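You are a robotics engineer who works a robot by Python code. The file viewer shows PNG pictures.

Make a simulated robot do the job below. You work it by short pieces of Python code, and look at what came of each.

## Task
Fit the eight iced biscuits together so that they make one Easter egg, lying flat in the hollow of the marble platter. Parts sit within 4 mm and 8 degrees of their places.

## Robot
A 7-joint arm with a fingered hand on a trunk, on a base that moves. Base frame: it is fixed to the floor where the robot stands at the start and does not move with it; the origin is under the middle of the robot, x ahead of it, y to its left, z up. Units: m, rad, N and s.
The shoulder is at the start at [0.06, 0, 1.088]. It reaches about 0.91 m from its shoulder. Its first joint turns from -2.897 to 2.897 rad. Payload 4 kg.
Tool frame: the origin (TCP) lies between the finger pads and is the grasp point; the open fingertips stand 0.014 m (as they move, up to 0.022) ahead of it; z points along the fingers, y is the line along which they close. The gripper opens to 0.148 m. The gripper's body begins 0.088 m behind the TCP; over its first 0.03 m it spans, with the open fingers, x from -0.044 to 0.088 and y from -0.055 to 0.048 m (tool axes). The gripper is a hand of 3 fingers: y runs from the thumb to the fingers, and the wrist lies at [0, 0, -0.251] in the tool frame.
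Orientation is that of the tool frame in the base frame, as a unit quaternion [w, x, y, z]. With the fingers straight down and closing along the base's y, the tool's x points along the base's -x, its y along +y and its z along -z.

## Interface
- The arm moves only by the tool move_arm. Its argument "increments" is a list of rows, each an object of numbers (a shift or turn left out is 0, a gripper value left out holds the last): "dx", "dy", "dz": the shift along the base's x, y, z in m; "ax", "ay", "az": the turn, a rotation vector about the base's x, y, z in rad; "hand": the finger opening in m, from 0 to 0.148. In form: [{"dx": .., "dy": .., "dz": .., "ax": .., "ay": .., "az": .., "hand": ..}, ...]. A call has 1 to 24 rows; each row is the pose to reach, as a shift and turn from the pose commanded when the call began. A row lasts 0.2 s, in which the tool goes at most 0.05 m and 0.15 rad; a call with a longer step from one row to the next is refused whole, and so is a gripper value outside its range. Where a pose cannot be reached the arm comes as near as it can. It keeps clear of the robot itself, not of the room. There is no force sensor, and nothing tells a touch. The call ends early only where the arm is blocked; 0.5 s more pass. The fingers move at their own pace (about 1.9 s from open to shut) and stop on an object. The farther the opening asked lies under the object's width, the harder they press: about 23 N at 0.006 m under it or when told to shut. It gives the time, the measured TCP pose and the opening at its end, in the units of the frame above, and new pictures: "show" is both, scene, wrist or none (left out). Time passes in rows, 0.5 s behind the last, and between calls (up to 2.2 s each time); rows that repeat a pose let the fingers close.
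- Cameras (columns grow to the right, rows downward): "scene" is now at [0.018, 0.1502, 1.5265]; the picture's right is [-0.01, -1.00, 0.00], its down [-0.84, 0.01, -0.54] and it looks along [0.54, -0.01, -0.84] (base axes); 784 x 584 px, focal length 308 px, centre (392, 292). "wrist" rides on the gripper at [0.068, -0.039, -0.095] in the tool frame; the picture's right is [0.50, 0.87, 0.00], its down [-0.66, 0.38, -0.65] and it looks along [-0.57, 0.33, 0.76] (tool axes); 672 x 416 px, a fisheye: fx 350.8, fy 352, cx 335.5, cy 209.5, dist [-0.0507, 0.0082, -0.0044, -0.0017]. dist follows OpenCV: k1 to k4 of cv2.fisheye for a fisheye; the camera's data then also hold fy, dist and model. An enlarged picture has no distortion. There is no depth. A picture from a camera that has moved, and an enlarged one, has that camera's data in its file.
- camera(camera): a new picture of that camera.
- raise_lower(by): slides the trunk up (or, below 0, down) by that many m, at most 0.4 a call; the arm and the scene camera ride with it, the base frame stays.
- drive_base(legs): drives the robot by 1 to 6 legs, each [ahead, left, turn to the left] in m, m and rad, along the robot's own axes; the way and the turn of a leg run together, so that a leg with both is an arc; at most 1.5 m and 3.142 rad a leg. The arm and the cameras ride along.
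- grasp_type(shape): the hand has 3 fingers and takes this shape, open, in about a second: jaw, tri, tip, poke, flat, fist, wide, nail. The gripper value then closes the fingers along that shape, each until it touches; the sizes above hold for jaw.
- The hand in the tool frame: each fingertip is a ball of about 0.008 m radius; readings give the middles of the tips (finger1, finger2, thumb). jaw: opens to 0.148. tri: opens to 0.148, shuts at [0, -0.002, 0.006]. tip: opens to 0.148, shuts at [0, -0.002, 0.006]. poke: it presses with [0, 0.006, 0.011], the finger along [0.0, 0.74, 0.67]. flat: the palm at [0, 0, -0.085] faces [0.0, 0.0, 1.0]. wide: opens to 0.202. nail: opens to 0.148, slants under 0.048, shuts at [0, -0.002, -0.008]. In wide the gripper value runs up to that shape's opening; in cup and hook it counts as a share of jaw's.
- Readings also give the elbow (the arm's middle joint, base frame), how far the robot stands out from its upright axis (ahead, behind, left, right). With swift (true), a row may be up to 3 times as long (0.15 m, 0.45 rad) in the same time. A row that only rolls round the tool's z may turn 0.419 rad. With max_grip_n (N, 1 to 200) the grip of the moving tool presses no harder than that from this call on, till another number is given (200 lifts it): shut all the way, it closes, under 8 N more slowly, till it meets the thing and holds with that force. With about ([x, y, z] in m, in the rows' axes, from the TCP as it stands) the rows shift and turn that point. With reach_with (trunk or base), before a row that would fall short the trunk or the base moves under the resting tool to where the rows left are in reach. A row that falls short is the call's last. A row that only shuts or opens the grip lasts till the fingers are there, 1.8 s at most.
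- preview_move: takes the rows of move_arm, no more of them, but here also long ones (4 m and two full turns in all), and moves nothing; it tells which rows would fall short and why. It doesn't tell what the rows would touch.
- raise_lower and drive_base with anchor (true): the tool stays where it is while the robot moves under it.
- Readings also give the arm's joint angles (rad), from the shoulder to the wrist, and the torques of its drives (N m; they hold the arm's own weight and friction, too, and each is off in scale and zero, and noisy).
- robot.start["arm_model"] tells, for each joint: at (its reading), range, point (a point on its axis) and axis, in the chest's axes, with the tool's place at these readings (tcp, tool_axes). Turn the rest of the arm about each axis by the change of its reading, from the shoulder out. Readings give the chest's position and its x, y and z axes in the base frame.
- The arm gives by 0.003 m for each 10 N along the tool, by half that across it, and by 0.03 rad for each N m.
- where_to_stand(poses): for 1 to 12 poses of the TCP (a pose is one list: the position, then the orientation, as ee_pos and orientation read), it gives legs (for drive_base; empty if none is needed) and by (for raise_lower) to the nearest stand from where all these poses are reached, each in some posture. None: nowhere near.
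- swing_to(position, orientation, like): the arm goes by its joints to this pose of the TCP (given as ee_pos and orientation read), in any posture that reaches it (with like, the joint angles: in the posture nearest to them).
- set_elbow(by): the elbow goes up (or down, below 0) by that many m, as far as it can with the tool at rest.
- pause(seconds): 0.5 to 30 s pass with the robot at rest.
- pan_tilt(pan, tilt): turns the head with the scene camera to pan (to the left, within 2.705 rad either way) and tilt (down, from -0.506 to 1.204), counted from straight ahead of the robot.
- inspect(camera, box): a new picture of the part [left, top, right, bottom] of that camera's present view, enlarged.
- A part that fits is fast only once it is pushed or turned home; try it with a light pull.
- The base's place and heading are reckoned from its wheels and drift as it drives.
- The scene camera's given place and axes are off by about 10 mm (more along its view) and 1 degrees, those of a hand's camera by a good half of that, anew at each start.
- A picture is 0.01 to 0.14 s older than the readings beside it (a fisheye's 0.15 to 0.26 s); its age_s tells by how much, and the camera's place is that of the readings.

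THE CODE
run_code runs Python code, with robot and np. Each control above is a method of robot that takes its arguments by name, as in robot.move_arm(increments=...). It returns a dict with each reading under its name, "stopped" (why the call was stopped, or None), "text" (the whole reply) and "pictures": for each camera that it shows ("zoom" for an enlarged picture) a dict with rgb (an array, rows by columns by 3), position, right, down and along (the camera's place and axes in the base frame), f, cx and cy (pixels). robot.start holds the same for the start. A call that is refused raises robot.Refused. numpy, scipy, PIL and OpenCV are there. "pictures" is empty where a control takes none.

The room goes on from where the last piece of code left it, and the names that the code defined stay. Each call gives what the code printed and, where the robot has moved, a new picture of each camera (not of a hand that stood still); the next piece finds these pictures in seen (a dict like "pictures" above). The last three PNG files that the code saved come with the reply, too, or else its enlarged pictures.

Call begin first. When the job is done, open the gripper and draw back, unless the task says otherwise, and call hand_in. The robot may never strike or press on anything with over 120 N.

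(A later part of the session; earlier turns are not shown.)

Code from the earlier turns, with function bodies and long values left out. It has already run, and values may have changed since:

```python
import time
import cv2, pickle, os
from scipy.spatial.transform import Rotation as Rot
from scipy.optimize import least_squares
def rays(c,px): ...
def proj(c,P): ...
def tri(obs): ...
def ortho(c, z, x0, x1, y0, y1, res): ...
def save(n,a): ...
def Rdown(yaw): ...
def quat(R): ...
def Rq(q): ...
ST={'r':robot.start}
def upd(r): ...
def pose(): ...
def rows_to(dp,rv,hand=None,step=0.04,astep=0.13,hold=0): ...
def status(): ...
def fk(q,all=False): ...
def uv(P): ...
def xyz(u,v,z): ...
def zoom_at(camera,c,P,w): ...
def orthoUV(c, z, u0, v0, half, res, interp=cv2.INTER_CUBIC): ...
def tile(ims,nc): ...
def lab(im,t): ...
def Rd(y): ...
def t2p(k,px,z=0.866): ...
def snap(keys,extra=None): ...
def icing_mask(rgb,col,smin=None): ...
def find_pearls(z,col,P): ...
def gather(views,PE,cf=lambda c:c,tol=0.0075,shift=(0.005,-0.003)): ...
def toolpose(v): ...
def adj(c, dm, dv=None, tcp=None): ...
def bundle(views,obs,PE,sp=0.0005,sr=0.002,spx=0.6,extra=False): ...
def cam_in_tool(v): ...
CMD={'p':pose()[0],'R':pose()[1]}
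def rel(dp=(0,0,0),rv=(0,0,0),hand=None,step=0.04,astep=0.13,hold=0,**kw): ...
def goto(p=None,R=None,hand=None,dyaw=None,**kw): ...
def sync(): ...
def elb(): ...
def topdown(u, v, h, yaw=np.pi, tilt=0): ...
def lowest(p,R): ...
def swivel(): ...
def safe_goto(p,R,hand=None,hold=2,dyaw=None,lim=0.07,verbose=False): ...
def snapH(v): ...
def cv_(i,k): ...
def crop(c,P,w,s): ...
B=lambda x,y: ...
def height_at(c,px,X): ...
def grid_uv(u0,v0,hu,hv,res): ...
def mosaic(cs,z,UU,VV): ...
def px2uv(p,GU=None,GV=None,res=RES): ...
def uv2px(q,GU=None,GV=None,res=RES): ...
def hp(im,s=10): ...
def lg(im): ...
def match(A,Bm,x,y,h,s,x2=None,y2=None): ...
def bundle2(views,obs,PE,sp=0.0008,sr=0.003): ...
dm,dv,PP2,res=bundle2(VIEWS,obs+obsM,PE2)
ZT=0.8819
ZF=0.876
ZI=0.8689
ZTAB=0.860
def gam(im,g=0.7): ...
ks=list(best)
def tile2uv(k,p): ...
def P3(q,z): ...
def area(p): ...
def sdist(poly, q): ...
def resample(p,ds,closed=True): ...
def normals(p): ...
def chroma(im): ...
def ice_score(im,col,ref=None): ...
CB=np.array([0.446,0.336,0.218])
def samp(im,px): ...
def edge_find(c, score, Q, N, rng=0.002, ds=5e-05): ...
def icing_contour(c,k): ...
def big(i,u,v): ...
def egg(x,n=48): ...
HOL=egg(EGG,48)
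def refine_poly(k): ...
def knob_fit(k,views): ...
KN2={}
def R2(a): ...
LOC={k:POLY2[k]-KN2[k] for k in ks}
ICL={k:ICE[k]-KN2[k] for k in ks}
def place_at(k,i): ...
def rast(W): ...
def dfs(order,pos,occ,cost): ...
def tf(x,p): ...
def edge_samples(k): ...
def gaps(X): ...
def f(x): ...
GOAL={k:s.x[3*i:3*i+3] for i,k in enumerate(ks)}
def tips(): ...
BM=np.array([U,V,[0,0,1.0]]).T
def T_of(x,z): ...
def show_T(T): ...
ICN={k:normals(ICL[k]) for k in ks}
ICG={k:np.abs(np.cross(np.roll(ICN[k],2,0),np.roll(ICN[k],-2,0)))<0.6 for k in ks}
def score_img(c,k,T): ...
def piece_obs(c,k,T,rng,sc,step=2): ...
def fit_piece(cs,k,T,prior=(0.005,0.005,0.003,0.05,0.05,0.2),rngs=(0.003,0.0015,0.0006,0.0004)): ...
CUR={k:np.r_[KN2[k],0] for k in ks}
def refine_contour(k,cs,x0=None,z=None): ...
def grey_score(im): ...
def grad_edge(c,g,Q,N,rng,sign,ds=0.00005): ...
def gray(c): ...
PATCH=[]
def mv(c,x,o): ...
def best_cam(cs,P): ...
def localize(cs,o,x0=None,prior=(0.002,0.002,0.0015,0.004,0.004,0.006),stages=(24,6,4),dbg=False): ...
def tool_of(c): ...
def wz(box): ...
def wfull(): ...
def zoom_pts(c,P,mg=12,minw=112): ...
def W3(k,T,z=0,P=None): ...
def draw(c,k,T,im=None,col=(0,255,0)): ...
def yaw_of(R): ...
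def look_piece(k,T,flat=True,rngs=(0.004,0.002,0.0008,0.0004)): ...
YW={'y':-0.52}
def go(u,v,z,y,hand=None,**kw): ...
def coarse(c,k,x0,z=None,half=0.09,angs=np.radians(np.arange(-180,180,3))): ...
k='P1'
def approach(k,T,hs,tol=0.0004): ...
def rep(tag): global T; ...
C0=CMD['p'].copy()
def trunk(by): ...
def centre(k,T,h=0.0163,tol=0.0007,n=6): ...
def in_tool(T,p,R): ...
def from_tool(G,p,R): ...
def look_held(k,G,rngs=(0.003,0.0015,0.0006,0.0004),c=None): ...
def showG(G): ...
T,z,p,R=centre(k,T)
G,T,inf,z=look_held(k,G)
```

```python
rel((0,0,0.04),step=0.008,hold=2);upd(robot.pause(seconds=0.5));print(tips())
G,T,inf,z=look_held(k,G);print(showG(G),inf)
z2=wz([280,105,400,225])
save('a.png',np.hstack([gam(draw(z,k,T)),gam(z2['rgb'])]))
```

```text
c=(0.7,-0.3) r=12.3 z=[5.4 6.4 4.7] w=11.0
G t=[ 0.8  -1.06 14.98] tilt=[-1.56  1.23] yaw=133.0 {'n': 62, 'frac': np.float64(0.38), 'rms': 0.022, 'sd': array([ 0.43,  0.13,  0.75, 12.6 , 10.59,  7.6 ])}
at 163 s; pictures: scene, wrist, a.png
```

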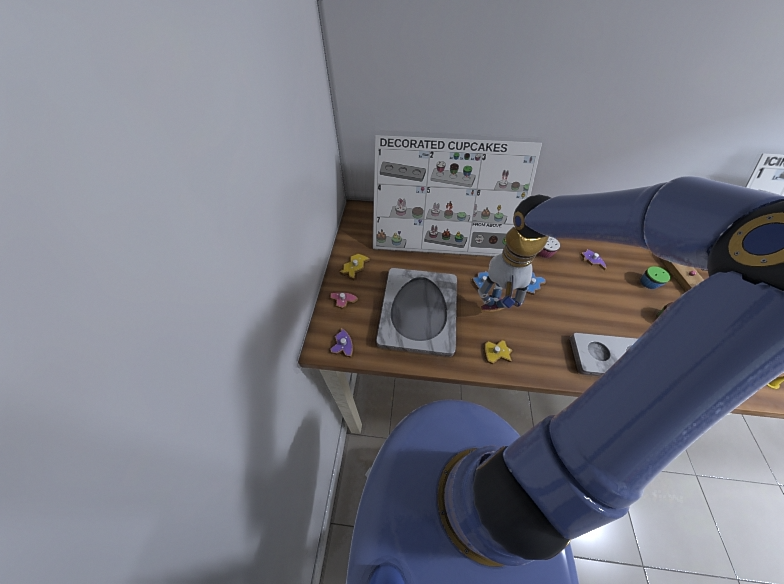

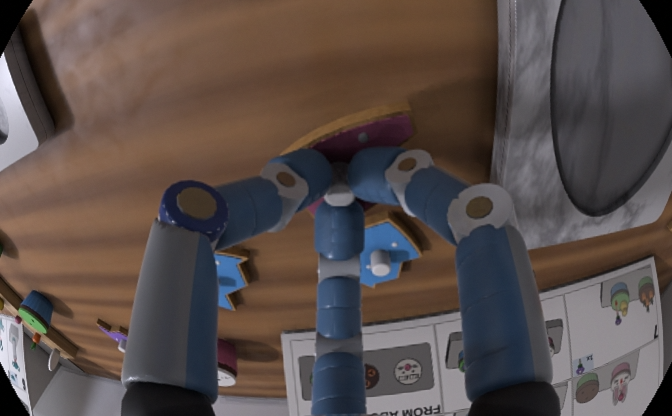

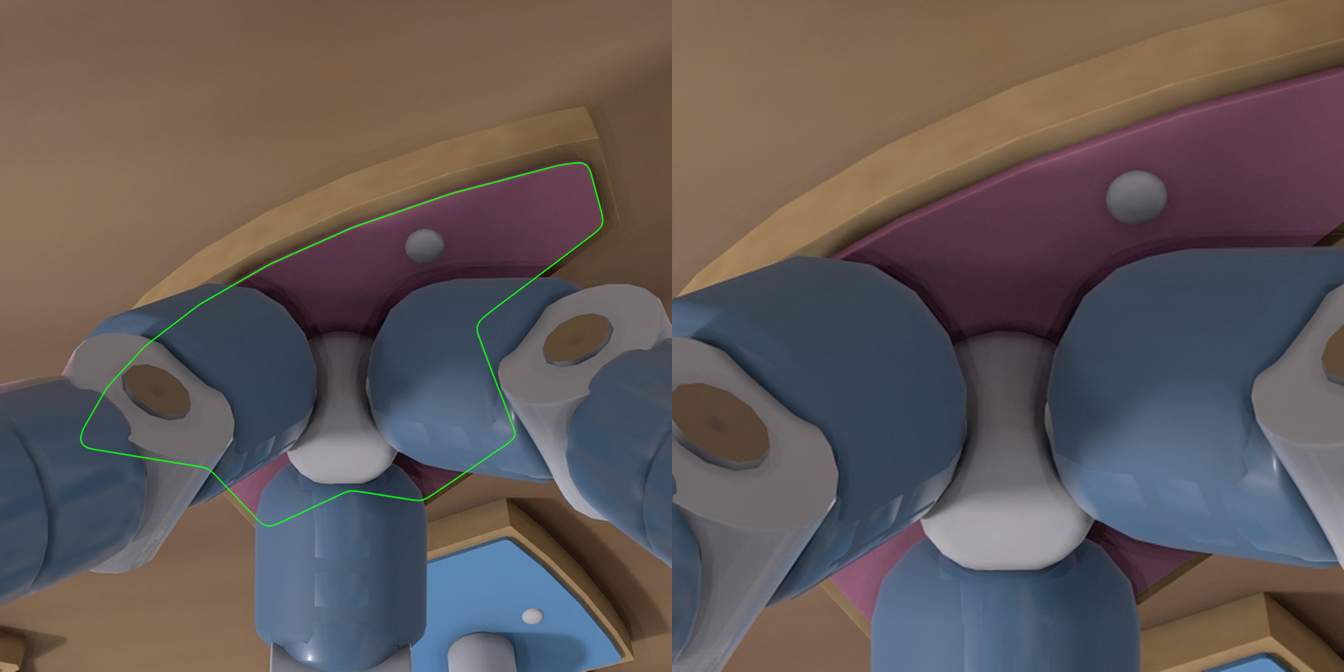

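```python
PRL={k:[uv(PP2[n])[0]-KN2[k] for n in PP2 if n[:2]==k] for k in ks}
CI={'Y':[0.47,0.394,0.135],'P':[0.44,0.237,0.322],'B':[0.198,0.325,0.477],'V':[0.313,0.24,0.446]}
def score_img(c,k,T):
    im=cv2.GaussianBlur(c['rgb'].astype(np.float32),(0,0),0.7);ch=chroma(im);c0=np.array(CI[k[0]])
    q=(ICL[k]-0.0025*ICN[k]);px=proj(c,np.c_[q,np.zeros(len(q))]@T[0].T+T[1]);s=samp(ch,px[None])[0]
    ok=np.linalg.norm(s-c0,axis=1)<0.05
    ci=np.median(s[ok],0) if ok.sum()>10 else c0
    d=ci-CB;sc=(ch-CB)@d/(d@d);off=np.linalg.norm(ch-ci,axis=-1)/np.linalg.norm(d)
    g=np.array([0.335,0.325,0.34]);d=ci-g;gs=(ch-g)@d/(d@d)
    return sc.astype(np.float32),off.astype(np.float32),gs.astype(np.float32)
TH=np.arange(24)*np.pi/12;CIR=np.c_[np.cos(TH),np.sin(TH)]
def pearl_obs(c,k,T,sc):
    out=[]
    for q in PRL[k]:
        L=np.r_[q,0.0003];P=T[0]@L+T[1];dirn=P-c['position'];dist=np.linalg.norm(dirn);dirn/=dist
        a=np.cross(dirn,[0,0,1]);a/=np.linalg.norm(a);b=np.cross(dirn,a);N=CIR[:,:1]*a+CIR[:,1:]*b
        o=edge_find(c,1-sc[2],P+0.0019*N,N,0.0014);ok=np.isfinite(o)
        ring=samp(sc[1],proj(c,P+(0.0019+np.nan_to_num(o)[:,None]+0.0005)*N)[None])[0];ok&=ring<0.45
        if ok.sum()<22: continue
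        pts=CIR[ok]*(0.0019+o[ok])[:,None];A=np.c_[2*pts,np.ones(len(pts))];s=np.linalg.lstsq(A,(pts**2).sum(1),rcond=None)[0];rad=np.sqrt(s[2]+s[0]**2+s[1]**2)
        if abs(rad-0.0019)<0.0003: d=P+s[0]*a+s[1]*b-c['position'];out.append((L,d/np.linalg.norm(d)))
    return out
def knob_obs(c,k,T,sc):
    R,t=T;o=(c['position']-t)@R;a=np.arctan2(o[1],o[0])+np.radians(np.arange(-50,51,6));n=np.c_[np.cos(a),np.sin(a),0*a];L=n*0.0064
    of=edge_find(c,1-sc[2],L@R.T+t,n@R.T,0.0012);ok=np.isfinite(of);of=np.nan_to_num(of);Q=(L+of[:,None]*n)@R.T+t
    ok&=samp(sc[1],proj(c,Q+0.0006*n@R.T)[None])[0]<0.45
    return L[ok],n[ok],rays(c,proj(c,Q[ok])) if ok.any() else np.zeros((0,3))
def fit_piece(cs,k,T,prior=(0.005,0.005,0.003,0.05,0.05,0.2),rngs=(0.003,0.0015,0.0006,0.0004),extra=True):
    if isinstance(cs,dict): cs=[cs]
    T0=T;x=np.zeros(6);scs=[score_img(c,k,T) for c in cs]
    mk=lambda x:(Rot.from_rotvec(x[3:]).as_matrix()@T0[0],T0[1]+x[:3])
    for rng in rngs:
        ob=[(c,)+piece_obs(c,k,mk(x),rng,sc) for c,sc in zip(cs,scs)];ne=sum(len(o[1]) for o in ob);npl=0;nk=0
        if extra and rng<0.001:
            for c,sc in zip(cs,scs):
                for L,d in pearl_obs(c,k,mk(x),sc):
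                    npl+=1;ob.append((c,np.tile(L,(8,1)),np.tile(np.eye(3)[:2],(4,1)),np.tile(d,(8,1))))
        def edge_res(x):
            R,t=mk(x);out=[]
            for c,L,n,d in ob:
                o=(c['position']-t)@R;dl=d@R;s=(L[:,2]-o[2])/dl[:,2];out.append(((o+dl*s[:,None]-L)*n).sum(1))
            return np.concatenate(out)
        sg=max(0.00008,rng/6)
        def f(x):
            e=edge_res(x)/sg;return np.r_[np.sign(e)*np.sqrt(np.log1p(e*e)),x/np.array(prior)]
        s=least_squares(f,x,x_scale=[.001]*3+[.03]*3);x=s.x
    e=edge_res(x);sd=np.sqrt(np.diag(np.linalg.inv(s.jac.T@s.jac)))
    inf=dict(n=ne,pearls=npl,frac=round(float(ne/len(cs)/(ICG[k].sum()/2)),2),rms=round(float(np.sqrt(np.mean(e**2))*1000),3) if len(e) else 9,sd=(sd*1000).round(2))
    if extra:
        L,n,d=knob_obs(cs[0],k,mk(x),scs[0]);ob=[(cs[0],L,n,d)];e=edge_res(x);inf['knob']=(len(e),round(float(np.median(e))*1000,2) if len(e) else 0);inf['pres']=None
    return mk(x),inf
for i in (0,3,5,7):
    T_,inf=fit_piece(cv_(i,k),k,T_of(np.r_[KN2[k],0],ZI));print(i,((show_T(T_)-np.r_[KN2[k],ZI,0,0,0])*1000).round(2),inf)
G,T,inf,z=look_held(k,G);print(showG(G),inf)
def wrap(a): return (a+np.pi)%(2*np.pi)-np.pi
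def tool_for(G,x,z):
    Rg,tg=T_of(x,z);R=Rot.from_matrix(Rg@G[0].T);return tg-R.apply(G[1]),R
ZG=ZI+ZF-ZTAB
p,R=tool_for(G,GOAL[k],ZG);print(uv(p),p[2],yaw_of(R),ZG)
yg=YW['y']+wrap(yaw_of(R)-YW['y'])
go(*uv(CMD['p'])[0],0.95,YW['y'],hold=0)
go(*uv(p)[0],0.95,yg,verbose=True)
G,T,inf,z=look_held(k,G);print(showG(G),inf)
save('a.png',gam(draw(z,k,T)))
```

```text
0 [-0.02 -0.03  0.16  0.94 -0.66 -2.9 ] {'n': 165, 'pearls': 1, 'frac': 1.0, 'rms': 0.026, 'sd': array([0.08, 0.02, 0.09, 1.71, 0.99, 1.39]), 'knob': (17, -0.3), 'pres': None}
3 [-0.   -0.01  0.14 -1.78  2.05  1.97] {'n': 165, 'pearls': 1, 'frac': 1.0, 'rms': 0.016, 'sd': array([0.04, 0.03, 0.15, 3.32, 2.31, 0.99]), 'knob': (17, -0.2), 'pres': None}
5 [-0.01 -0.14  0.04 -0.22 -0.37 -2.67] {'n': 165, 'pearls': 1, 'frac': 1.0, 'rms': 0.031, 'sd': array([0.04, 0.07, 0.11, 1.26, 1.68, 0.55]), 'knob': (12, -0.17), 'pres': None}
7 [ -0.04  -0.02   0.31  -1.63 -10.    -0.96] {'n': 165, 'pearls': 1, 'frac': 1.0, 'rms': 0.019, 'sd': array([0.04, 0.01, 0.11, 2.28, 2.62, 0.88]), 'knob': (12, -0.08), 'pres': None}
G t=[ 0.29 -0.45 16.25] tilt=[0.22 0.87] yaw=133.9 {'n': 63, 'pearls': 1, 'frac': 0.38, 'rms': 0.032, 'sd': array([0.12, 0.05, 0.21, 3.31, 3.52, 1.9 ]), 'knob': (12, -0.2), 'pres': None}
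[[0.6977 0.2521]] 0.9011489828367484 1.2536354386754098 0.8848999999999999
[0.414 0.009 1.344] -0.137 [0.82, 0.648, 1.089, 1.908, -0.684, 1.021, -0.932]
[0.449 0.008 1.317] -0.161 [0.719, 0.777, 1.192, 1.834, -0.817, 1.121, -1.382]
 elbow -> [0.422 0.11  1.375] -0.054 [0.271, 0.473, 0.499, 1.836, -0.288, 0.901, -1.794] [0.0016 0.001  0.0002]
[0.445 0.112 1.357] -0.077 [0.255, 0.571, 0.649, 1.735, -0.408, 0.967, -2.258]
G t=[ 0.06 -0.06 16.47] tilt=[ 1.86 -1.21] yaw=135.0 {'n': 64, 'pearls': 1, 'frac': 0.39, 'rms': 0.032, 'sd': array([0.02, 0.13, 0.21, 4.4 , 2.78, 1.91]), 'knob': (12, -0.19), 'pres': None}
at 170 s; pictures: scene, wrist, a.png
```

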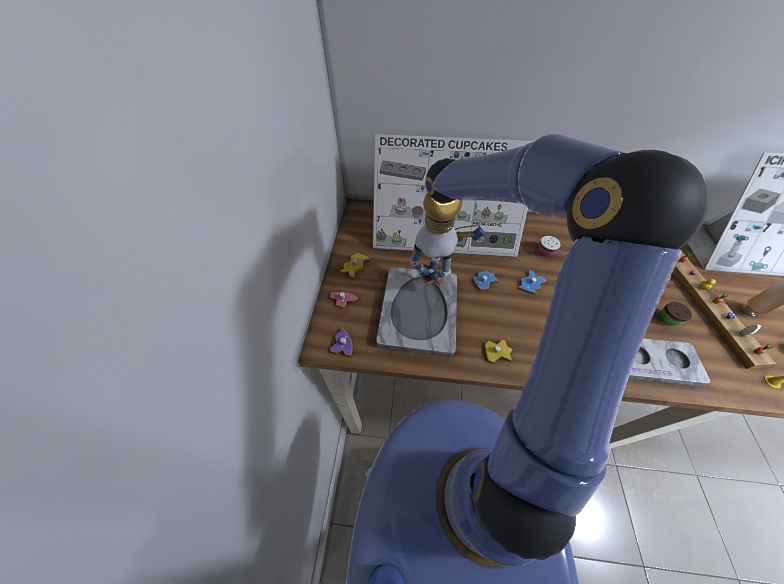

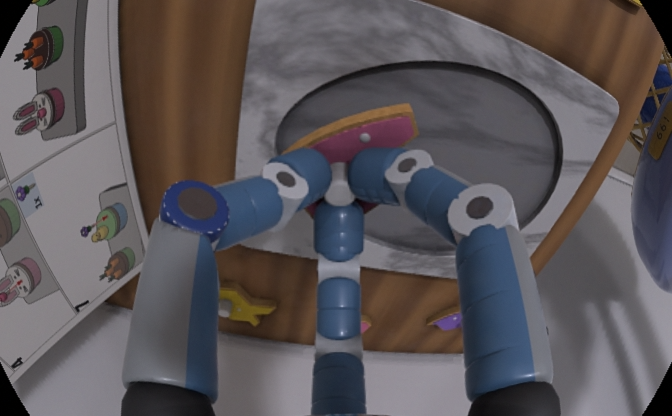

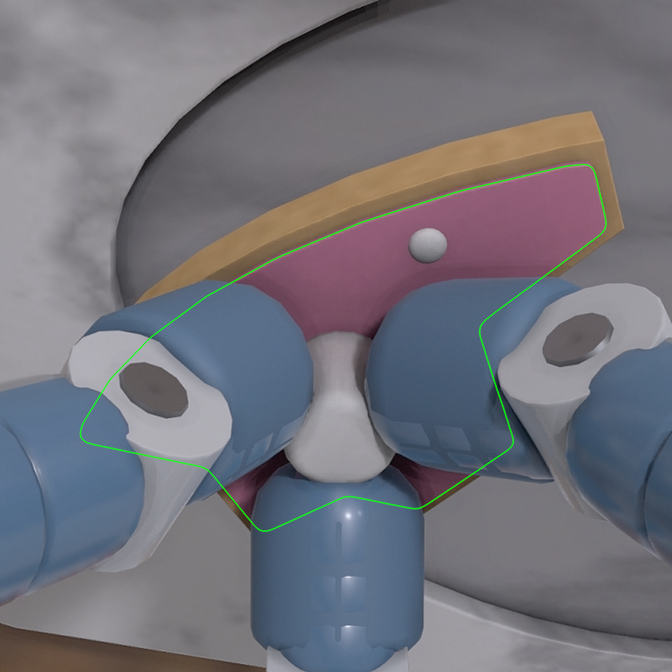

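```python
XB=np.zeros(6)   # standing correction base->platter frame (about the platter's middle)
OP0=xyz(0.635,0.274,ZT)
TILES=[[0,0,250,230],[211,0,461,230],[422,0,672,230],[0,186,250,416],[211,186,461,416],[422,186,672,416]]
PP3=P3(px2uv(PATCH),ZT)
def tiles_for(c):
    p=proj(mv(c,XB,OP0),PP3);out=[]
    for b in TILES:
        if ((p[:,0]>b[0]+15)&(p[:,0]<b[2]-15)&(p[:,1]>b[1]+15)&(p[:,1]<b[3]-15)).sum()>=6: out.append(wz(b))
    return out
def locate(c=None,dbg=False,stages=(20,5,4)):
    c=wfull() if c is None else c;cs=[mv(z,XB,OP0) for z in tiles_for(c)];o=tool_of(cs[0])[0]
    x,inf=localize(cs,o,stages=stages,dbg=dbg)
    return (lambda z:mv(mv(z,XB,OP0),x,o)),x,inf,[mv(z,x,o) for z in cs]
def measure(k,G,dbg=False,wait=1.5):
    if wait: upd(robot.pause(seconds=wait))
    c=wfull();G,T,inf,z=look_held(k,G,c=c);fix,x,li,cs=locate(c,dbg)
    z=fix(z);p,R=tool_of(z);T=from_tool(G,p,R);img=li.pop('img',None)
    return dict(G=G,T=T,p=p,R=R,z=z,cs=cs,inf=inf,li=li,x=x,img=img,fix=fix)
PLACED={}
def clear(k,T):
    B=W3(k,T,-0.0089);q=resample(uv(B),0.001);out={'rim':-sdist(HOL,q).max()}
    for j,x in PLACED.items():
        if j==k: continue
        W=tf(x,LOC[j]);d=min(sdist(W,q).min(),sdist(uv(B),W).min())
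        if d<0.006: out[j]=d
    return {a:round(float(b)*1000,2) for a,b in out.items()},((B[:,2].min()-ZF)*1000).round(2),((B[:,2].max()-ZF)*1000).round(2)
def report(k,m,goal):
    s=show_T(m['T']);b=uv(m['T'][1]+m['T'][0]@[0,0,-0.0089])[0]
    print(k,'err',((b-goal[:2])*1000).round(2),'yaw %.2f'%np.degrees(wrap(s[3]-goal[2])),'tilt',np.degrees(s[4:]).round(1),'h %.2f'%((s[2]-ZG)*1000),'clear',*clear(k,m['T']),'|',showG(m['G']),'n',m['inf']['n'],m['inf']['pearls'],m['inf']['rms'],m['li']['n'],m['li']['med'])
def correct(k,m,goal,h,gain=1.0,hold=4):
    p,R=tool_for(m['G'],goal,ZG+h);dp=p-m['p'];rv=(R*m['R'].inv()).as_rotvec()
    B=Rot.from_rotvec(XB[3:]).inv()
    rel(B.apply(dp)*gain,B.apply(rv)*gain,step=0.008,astep=0.03,hold=hold)
t=time.time();m=measure(k,G,dbg=True);report(k,m,GOAL[k]);print(time.time()-t,m['x'],m['li'])
correct(k,m,GOAL[k],0.014)
m=measure(k,m['G'],dbg=True);report(k,m,GOAL[k]);print(m['x'],m['li'])
save('a.png',cv2.resize(m['img'],None,fx=0.7,fy=0.7))
```

```text
P1 err [-0.    3.86] yaw -1.18 tilt [ 0.2 -2.3] h 48.39 clear {'rim': 0.65} 47.13 49.5 | G t=[ 0.02 -0.06 16.57] tilt=[ 1.88 -1.21] yaw=135.0 n 64 1 0.031 [606, 175, 79] [0.03, 0.17, 0.15]
29.55260682106018 [ 0.      0.0005 -0.     -0.0003  0.0016 -0.0006] {'n': [606, 175, 79], 'med': [0.03, 0.17, 0.15], 'bias': [-0.02, -0.15], 'sd': array([0.02, 0.01, 0.03, 0.18, 0.19, 0.08])}
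P1 err [-1.27 -0.82] yaw 0.46 tilt [-0.5  1.5] h 12.47 clear {'rim': 0.95} 11.79 13.16 | G t=[ 0.1  -0.08 16.69] tilt=[ 0.93 -0.03] yaw=134.6 n 62 1 0.033 [590, 164, 78] [0.05, 0.16, 0.12]
[-0.001   0.0004  0.0003 -0.0001  0.0013 -0.0005] {'n': [590, 164, 78], 'med': [0.05, 0.16, 0.12], 'bias': [-0.06, -0.07], 'sd': array([0.01, 0.01, 0.03, 0.18, 0.17, 0.1 ])}
at 175 s; pictures: scene, wrist, a.png
```

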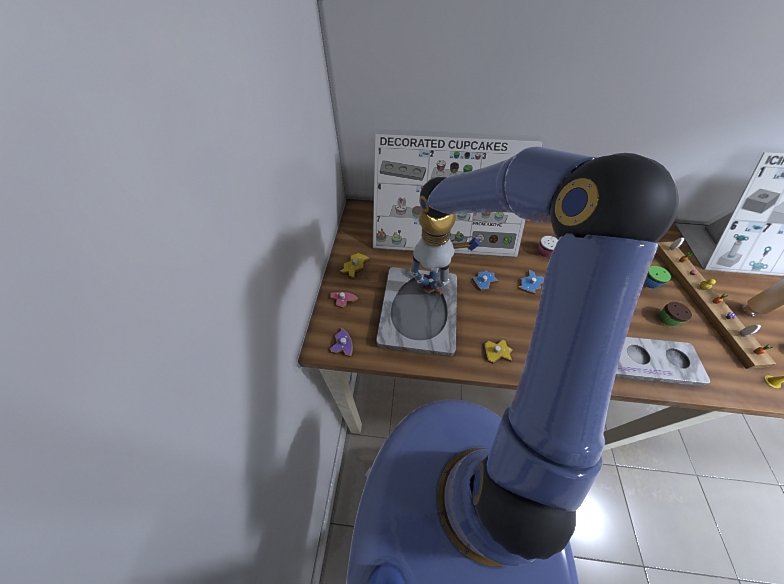

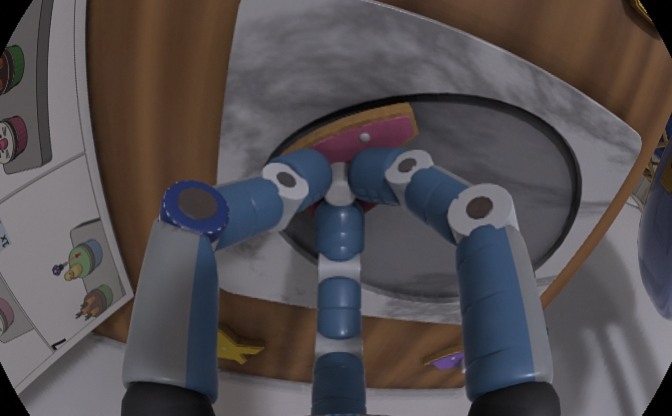

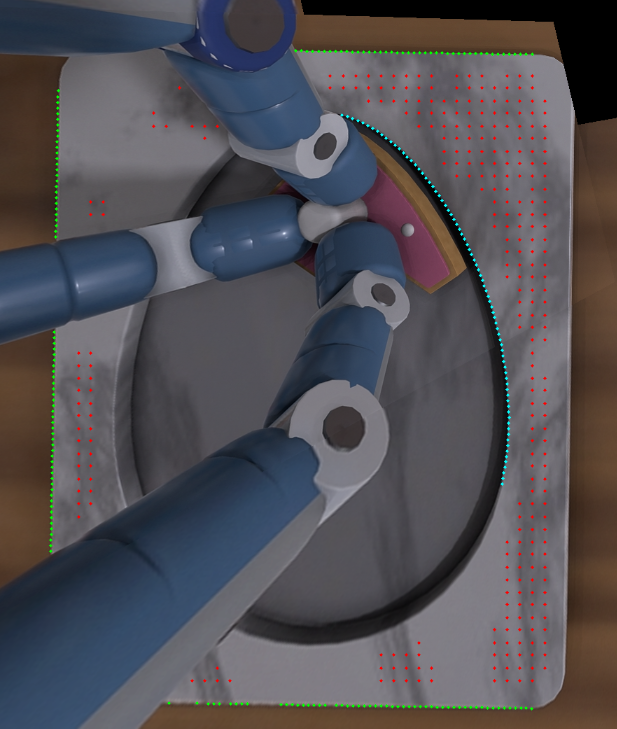

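```python
def clear(k,T):
    B=W3(k,T,-0.0089);q=resample(uv(B),0.001);out={'rim':-sdist(HOL,q).max()}
    for j in ks:
        if j==k: continue
        W=tf(PLACED.get(j,GOAL[j]),LOC[j]);d=min(sdist(W,q).min(),sdist(uv(B),W).min())
        if d<0.004: out[j if j in PLACED else '('+j+')']=d
    return {a:round(float(b)*1000,2) for a,b in out.items()},((B[:,2].min()-ZF)*1000).round(2),((B[:,2].max()-ZF)*1000).round(2)
def errs(k,m,goal):
    s=show_T(m['T']);b=uv(m['T'][1]+m['T'][0]@[0,0,-0.0089])[0];return b-goal[:2],wrap(s[3]-goal[2]),s[4:],s[2]-ZG
def correct(k,m,goal,h,gain=0.7,hold=4,tiltgain=0.6):
    e,ey,tl,hh=errs(k,m,goal)
    rv=np.array([0,0,-ey])*(1 if abs(ey)>0.004 else 0)
    if np.linalg.norm(tl)>0.02: rv=rv+BM@np.array([tl[1],-tl[0],0])*tiltgain
    b=m['T'][1]+m['T'][0]@[0,0,-0.0089];arm=b-m['p']
    g=gain if np.linalg.norm(e)<0.003 else 1
    dp=BM@np.r_[-e*g,(h-hh)*(1 if abs(h-hh)>0.001 else 0)]-(Rot.from_rotvec(rv).apply(arm)-arm)
    B=Rot.from_rotvec(XB[3:]).inv();rel(B.apply(dp),B.apply(rv),step=0.008,astep=0.03,hold=hold)
def align(k,m,goal,h=0.0125,tol=0.0004,ytol=0.5,n=8):
    for i in range(n):
        e,ey,tl,hh=errs(k,m,goal)
        if np.linalg.norm(e)<tol and abs(np.degrees(ey))<ytol and abs(hh-h)<0.002 and np.linalg.norm(tl)<0.03: return m,True
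        correct(k,m,goal,h);m=measure(k,m['G']);report(k,m,goal)
        assert m['inf']['n']>25 and m['inf']['rms']<0.12
    return m,False
z_prev=m['z']
m,ok=align(k,m,GOAL[k],n=6);print(ok)
save('a.png',np.hstack([gam(draw(m['z'],k,m['T']))]))
```

```text
P1 err [ 0.04 -1.02] yaw -0.07 tilt [-0.4  0.5] h 12.97 clear {'rim': 0.54, '(B2)': 0.53, '(P2)': 1.84} 12.69 13.18 | G t=[ 0.16 -0.09 16.53] tilt=[ 0.93 -0.01] yaw=134.6 n 63 1 0.033 [592, 167, 77] [0.06, 0.18, 0.11]
P1 err [0.1  0.34] yaw -0.05 tilt [-0.4  0.5] h 12.18 clear {'rim': 0.69, '(B2)': 0.92, '(P2)': 0.67} 11.91 12.39 | G t=[ 0.11 -0.08 16.69] tilt=[ 0.91 -0.05] yaw=134.6 n 62 1 0.032 [602, 173, 78] [0.05, 0.17, 0.12]
True
at 180 s; pictures: scene, wrist, a.png
```

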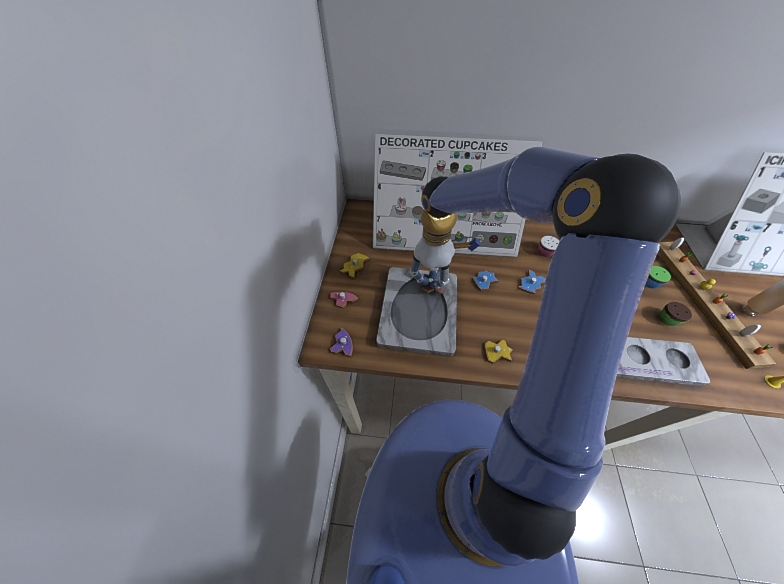

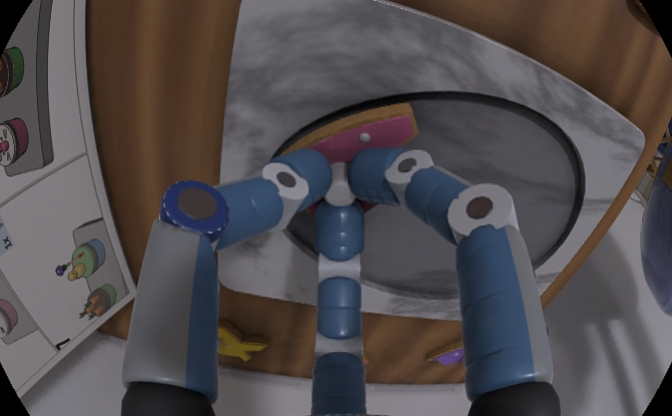

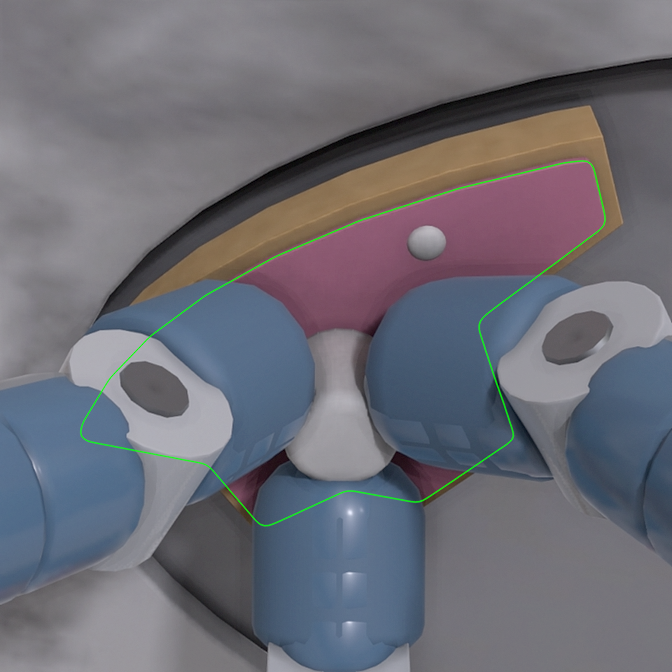

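```python
trunk(-0.008);m=measure(k,m['G'],wait=1);report(k,m,GOAL[k])
e,ey,tl,hh=errs(k,m,GOAL[k])
if np.linalg.norm(e)<0.0008 and np.linalg.norm(tl)<0.03:
    trunk(-hh);m=measure(k,m['G'],wait=1);report(k,m,GOAL[k])
save('a.png',np.hstack([gam(draw(m['z'],k,m['T']))]))
```

```text
P1 err [-0.11  0.56] yaw -1.09 tilt [0.1 0.6] h 4.10 clear {'rim': 0.54, '(B2)': -0.02, '(P2)': 0.3} 3.81 4.46 | G t=[ 0.12  0.15 16.65] tilt=[ 0.71 -0.49] yaw=135.6 n 62 1 0.032 [610, 157, 75] [0.05, 0.16, 0.13]
P1 err [0.14 0.6 ] yaw 0.07 tilt [0.2 0.4] h 0.09 clear {'rim': 0.74, '(B2)': 0.83, '(P2)': 0.38} -0.18 0.42 | G t=[ 0.15  0.04 16.78] tilt=[ 0.78 -0.68] yaw=134.5 n 63 1 0.032 [606, 160, 71] [0.05, 0.17, 0.2]
at 184 s; pictures: scene, wrist, a.png
```

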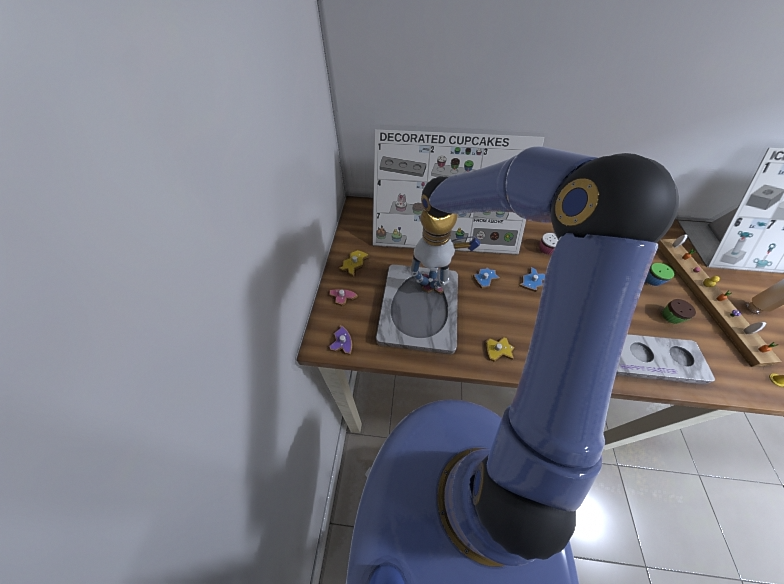

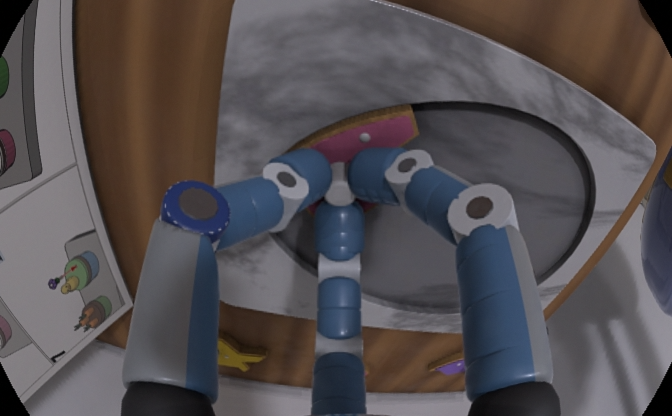

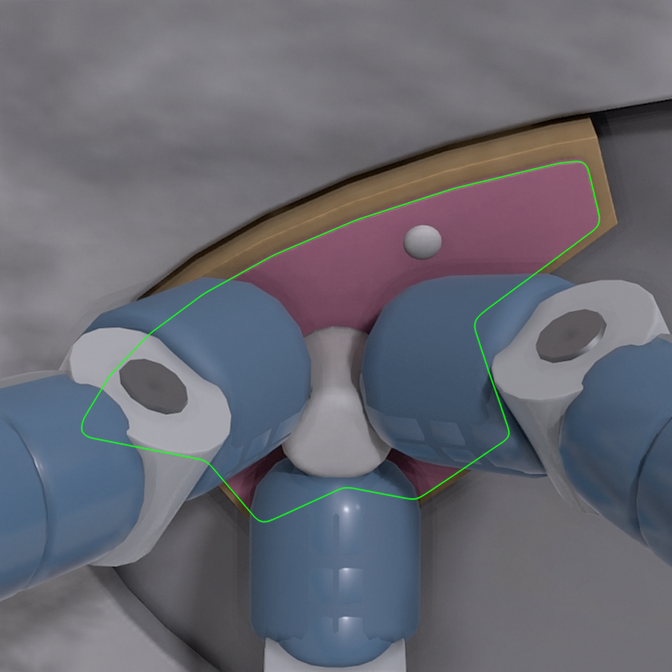

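```python
rel(BM@np.array([0,-0.0006,0]),hold=4);m=measure(k,m['G']);report(k,m,GOAL[k])
def release(k,m):
    rel(hand=0.020,hold=1);upd(robot.pause(seconds=0.7));print(tips())
    m2=measure(k,m['G'],wait=0);report(k,m2,GOAL[k]);return m2
e,ey,tl,hh=errs(k,m,GOAL[k])
if np.linalg.norm(e)<0.0008 and hh<0.0008: m=release(k,m)
save('a.png',np.hstack([gam(draw(m['z'],k,m['T']))]))
```

```text
P1 err [0.15 0.63] yaw -0.04 tilt [0.3 0.4] h 0.05 clear {'rim': 0.68, '(B2)': 0.79, '(P2)': 0.38} -0.24 0.4 | G t=[ 0.12  0.05 16.83] tilt=[ 0.75 -0.7 ] yaw=134.6 n 63 1 0.033 [604, 160, 71] [0.05, 0.18, 0.19]
c=(0.3,-0.2) r=18.0 z=[6.4 6.1 6.1] w=20.1
P1 err [0.43 1.23] yaw -0.68 tilt [-0.1 -1. ] h -0.65 clear {'rim': 0.24, '(B2)': 0.29, '(P2)': -0.26} -1.28 -0.15 | G t=[-0.33 -0.04 17.53] tilt=[ 2.24 -0.73] yaw=135.2 n 75 1 0.031 [584, 185, 67] [0.06, 0.19, 0.19]
at 188 s; pictures: scene, wrist, a.png
```

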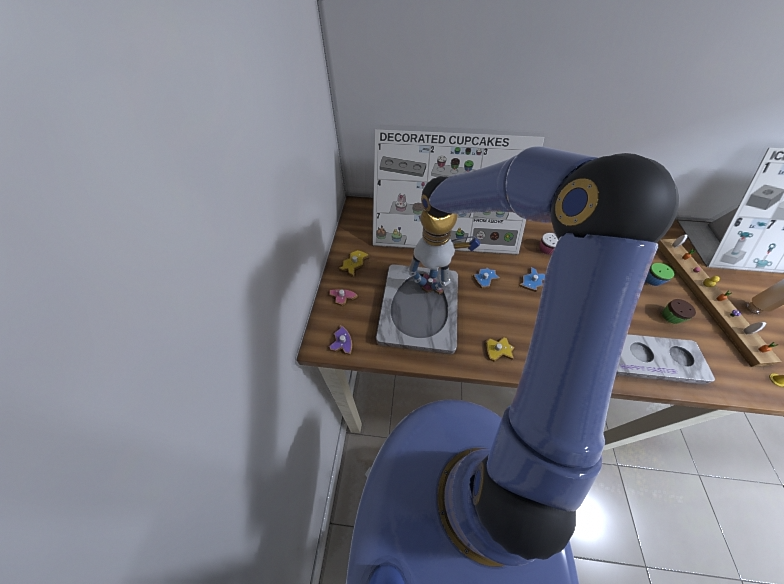

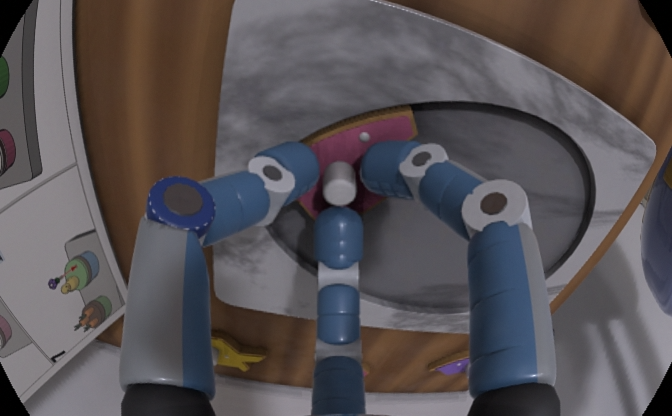

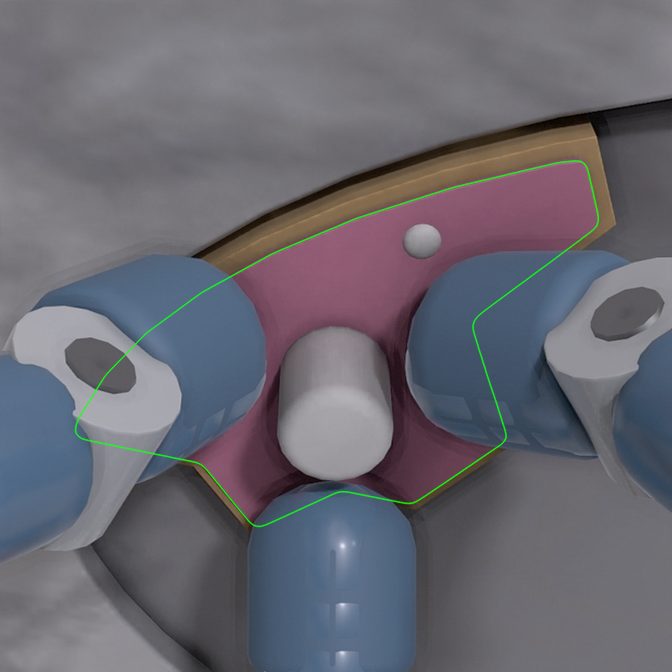

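```python
def trunk_home():
    by=-0.523-ST['r']['trunk travel left (down, up)'][0]
    if abs(by)>0.002: trunk(-by)
def survey(keys,zsd=0.0002,update=True,tilt=0.003,wait=1.0):
    upd(robot.pause(seconds=wait));c=wfull();fix,x,li,cs=locate(c);print('loc',li['n'],li['med'],li['bias']);ims=[];zs={}
    for k in keys:
        T=T_of(PLACED[k],ZG);cf=fix(c)
        px=proj(cf,T[1])[0]
        if not(0<px[0]<672 and 0<px[1]<416): continue
        p=proj(cf,W3(k,T));lo=np.clip(p.min(0)-14,0,[672,416]);hi=np.clip(p.max(0)+14,0,[672,416]);z=fix(wz([*lo,*hi]));zs[k]=z
        T,inf=fit_piece(z,k,T,prior=(0.003,0.003,zsd,tilt,tilt,0.1),rngs=(0.002,0.0012,0.0006,0.0004));s=show_T(T)
        print(k,'err',((s[:2]-GOAL[k][:2])*1000).round(2),'yaw %.2f'%np.degrees(wrap(s[3]-GOAL[k][2])),'h %.2f'%((s[2]-ZG)*1000),'tilt',np.degrees(s[4:]).round(1),clear(k,T)[0],'frac',inf['frac'],inf['pearls'],inf['rms'],inf['sd'][[0,1,2,5]])
        if update and inf['frac']>0.45 and inf['rms']<0.1: PLACED[k]=s[[0,1,3]]
        im=draw(z,k,T);h,w=im.shape[:2];sc=500/max(h,w);o=np.zeros((500,500,3),np.uint8);im=cv2.resize(im,None,fx=sc,fy=sc,interpolation=cv2.INTER_AREA)[:500,:500];o[:im.shape[0],:im.shape[1]]=im;ims.append(gam(o))
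    return ims,cs,zs
PLACED[k]=show_T(m['T'])[[0,1,3]]
rel(hand=0.028);trunk(0.012);rel((0,0,0.055),step=0.02,hold=1);print(ST['r']['trunk travel left (down, up)'])
ims,cs,zs=survey(['P1'],zsd=0.002,tilt=0.03,update=False)
ims,cs,zs=survey(['P1'])
go(0.70,0.27,0.965,-0.5);ims2,cs,zs2=survey(['P1'])
T,inf=fit_piece([zs['P1'],zs2['P1']],'P1',T_of(PLACED['P1'],ZG));print((show_T(T)-np.r_[GOAL['P1'][:2],ZG,GOAL['P1'][2],0,0])*1000,inf)
save('a.png',np.hstack(ims+ims2))
```

```text
[-0.523, 0.067]
loc [604, 161, 79] [0.03, 0.18, 0.23] [-0.04, -0.17]
P1 err [0.49 0.9 ] yaw -0.57 h -0.44 tilt [-0.4 -0.7] {'rim': 0.13, '(B2)': 0.59, '(P2)': -0.09} frac 1.0 1 0.027 [0.02 0.05 0.14 1.49]
loc [606, 166, 79] [0.03, 0.18, 0.22] [-0.04, -0.18]
P1 err [0.57 0.84] yaw -0.35 h -0.16 tilt [-0.1 -0.1] {'rim': 0.16, '(B2)': 0.83, '(P2)': 0.06} frac 1.0 1 0.037 [0.02 0.03 0.09 0.91]
loc [482, 155, 0] [0.03, 0.07, nan] [-0.03, nan]
P1 err [0.8  0.74] yaw -0.32 h -0.08 tilt [ 0.2 -0. ] {'rim': -0.03, '(B2)': 1.07, '(P2)': -0.0} frac 0.98 1 0.045 [0.03 0.02 0.08 0.72]
[   0.6558    0.751     0.1378 6277.611     1.896     0.8993] {'n': 326, 'pearls': 2, 'frac': 0.99, 'rms': 0.058, 'sd': array([0.01, 0.01, 0.02, 1.1 , 0.82, 0.32]), 'knob': (17, 0.06), 'pres': None}
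at 198 s; pictures: scene, wrist, a.png
```

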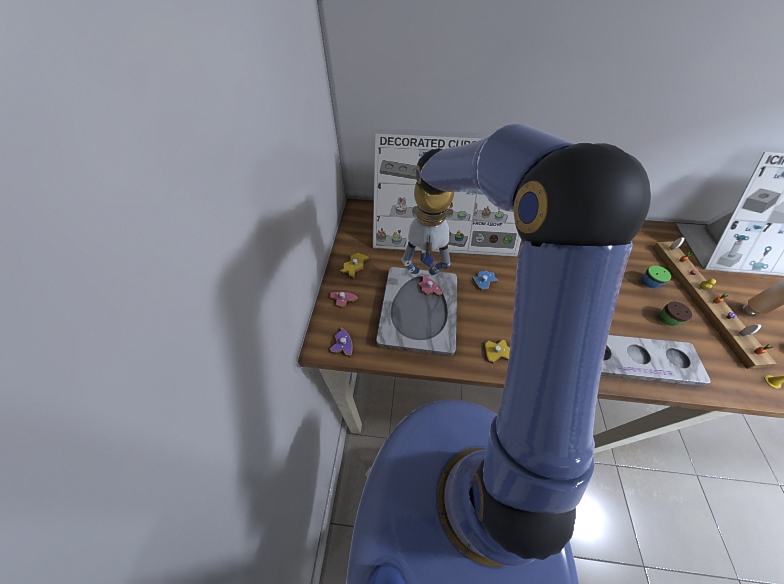

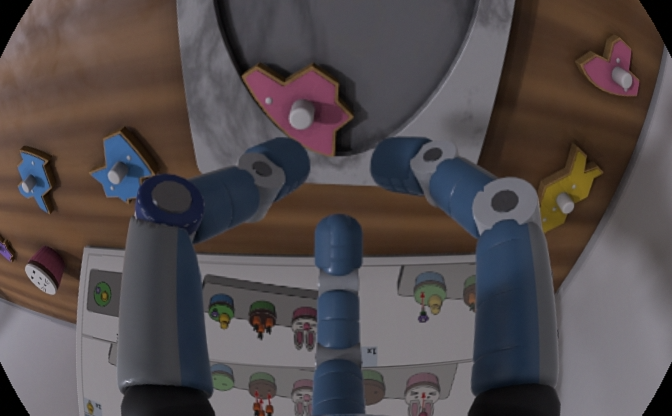

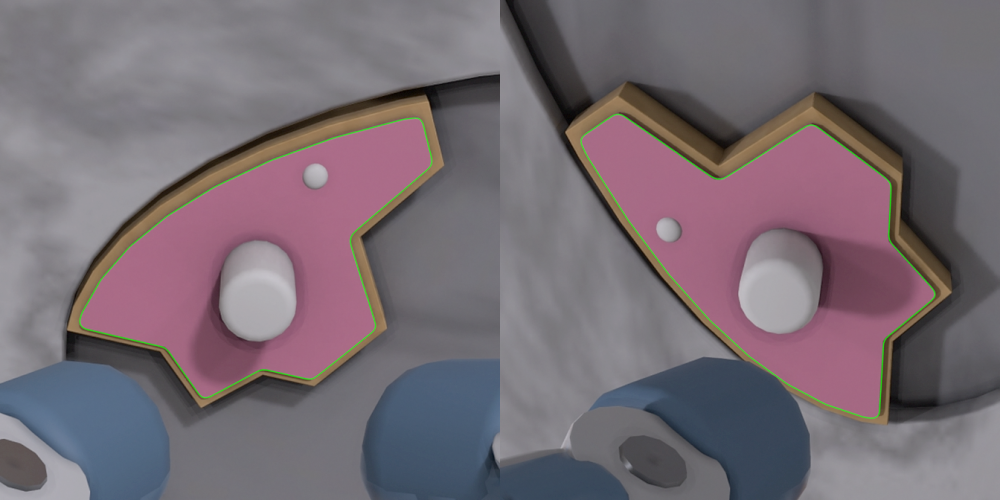

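```python
ICL0={k:ICL[k].copy() for k in ks};LOC0={k:LOC[k].copy() for k in ks};PRL0={k:np.array(PRL[k]) for k in ks}
def set_scale(k,s): ICL[k]=ICL0[k]*s;LOC[k]=LOC0[k]*s;PRL[k]=PRL0[k]*s
for s_ in (1.0,0.998,0.996,0.994):
    set_scale('P1',s_)
    T,inf=fit_piece([zs['P1'],zs2['P1']],'P1',T_of(PLACED['P1'],ZG),rngs=(0.0006,0.0004));print(s_,((show_T(T)-np.r_[GOAL['P1'][:2],ZG,GOAL['P1'][2]-2*np.pi,0,0])*1000).round(2),inf['rms'])
    for z in (zs['P1'],zs2['P1']):
        T,inf=fit_piece([z],'P1',T_of(PLACED['P1'],ZG),prior=(0.003,0.003,0.003,0.002,0.002,0.1),rngs=(0.0006,0.0004));print('    ',((show_T(T)-np.r_[GOAL['P1'][:2],ZG,GOAL['P1'][2]-2*np.pi,0,0])*1000).round(2),inf['rms'])
```

```text
1.0 [    0.66     0.75     0.14 12560.8      1.89     0.9 ] 0.058
     [    0.57     0.84    -0.16 12560.56    -0.94    -1.44] 0.038
     [    0.82     0.74    -0.13 12560.99     1.78    -0.42] 0.046
0.998 [    0.65     0.73     0.19 12561.24     1.39    -1.14] 0.051
     [    0.61     0.69     0.21 12560.56    -0.96    -1.43] 0.038
     [    0.66     0.77     0.23 12561.       1.79    -0.44] 0.046
0.996 [    0.64     0.71     0.23 12561.23     0.88    -3.28] 0.063
     [    0.64     0.53     0.59 12560.55    -0.95    -1.44] 0.038
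     [    0.5      0.81     0.59 12561.01     1.78    -0.44] 0.046
0.994 [    0.62     0.64     0.32 12560.59     2.5     -8.85] 0.094
     [    0.68     0.38     0.96 12560.55    -0.96    -1.44] 0.038
     [    0.35     0.84     0.95 12561.01     1.77    -0.45] 0.046
at 198 s; pictures: none, as the robot has not moved
```

```python
for j in ks: set_scale(j,0.998)
ZG+=0.0002
PLACED['P1']=GOAL['P1']+[0.00065,0.00073,-0.0055]
def find(k,half=0.07):
    c=wfull();x,sc=coarse(c,k,CUR[k],half=half)
    T,inf,z,p,R=look_piece(k,T_of(x,ZI));s=show_T(T)
    print(k,'found',s.round(4),'moved',((s[:2]-CUR[k][:2])*1000).round(1),round(np.degrees(wrap(s[3]-CUR[k][2])),1),'score',round(float(sc),2),inf['frac'],inf['rms'])
    assert inf['frac']>0.3 and inf['rms']<0.12
    CUR[k]=s[[0,1,3]];return T,z
k='P2'
go(0.647,0.43,0.97,0.0,verbose=True)
T,z=find(k)
save('a.png',gam(draw(z,k,T)))
```

```text
[0.431 0.193 1.363] -0.037 [-0.195, 0.525, 0.337, 1.653, -0.204, 1.004, -0.703]
[0.434 0.221 1.352] -0.046 [-0.318, 0.571, 0.408, 1.574, -0.253, 1.052, -0.756]
P2 found [ 0.6473  0.4756  0.8702  0.0019 -0.0031 -0.0037] moved [0.6 0.6] 0.1 score 0.61 0.64 0.022
at 200 s; pictures: scene, wrist, a.png
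```

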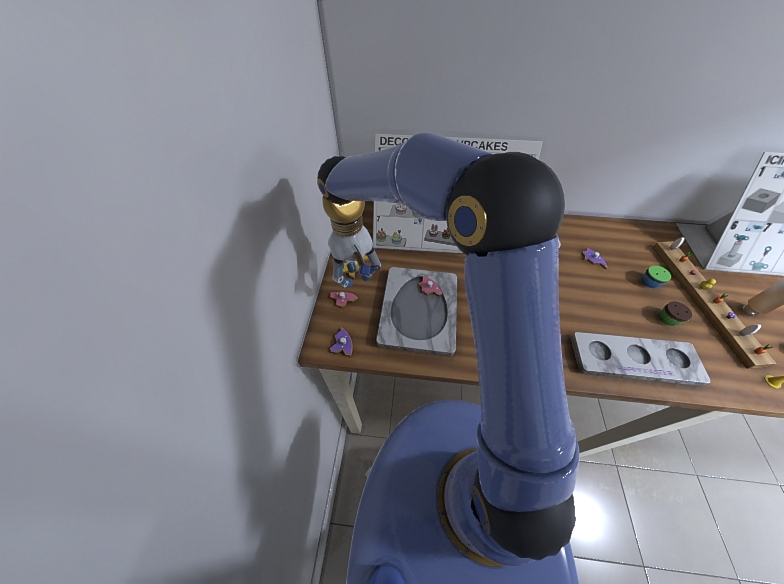

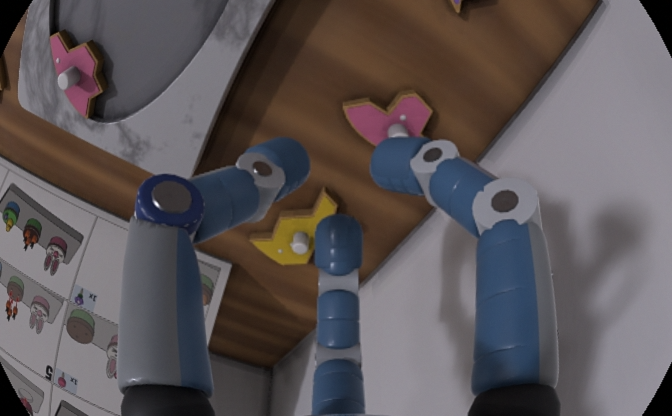

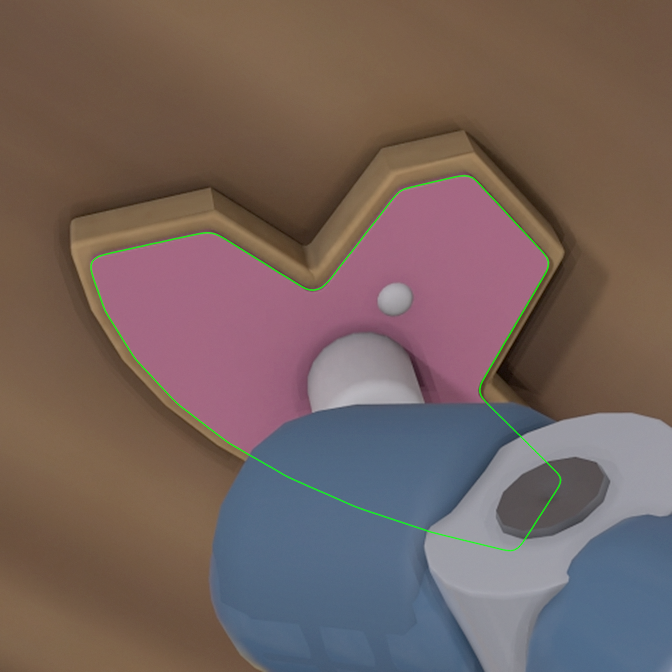

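```python
go(*CUR[k][:2],0.925,0.0,verbose=True)
T,z=find(k,0.03)
cs_=robot.camera(camera='scene')['pictures']['scene'];p,R=pose();zz=zoom_at('scene',cs_,p+[0,0,0.13],230)
save('a.png',np.hstack([zz['rgb'],cv2.resize(gam(draw(z,k,T)),(584,584))]))
```

```text
[0.454 0.255 1.32 ] -0.049 [-0.415, 0.702, 0.386, 1.503, -0.295, 1.0, -0.67]
P2 found [ 0.647   0.4737  0.8715 -0.0017 -0.0036 -0.0072] moved [-0.3 -2. ] -0.2 score 0.78 0.79 0.029
at 201 s; pictures: scene, wrist, a.png
```

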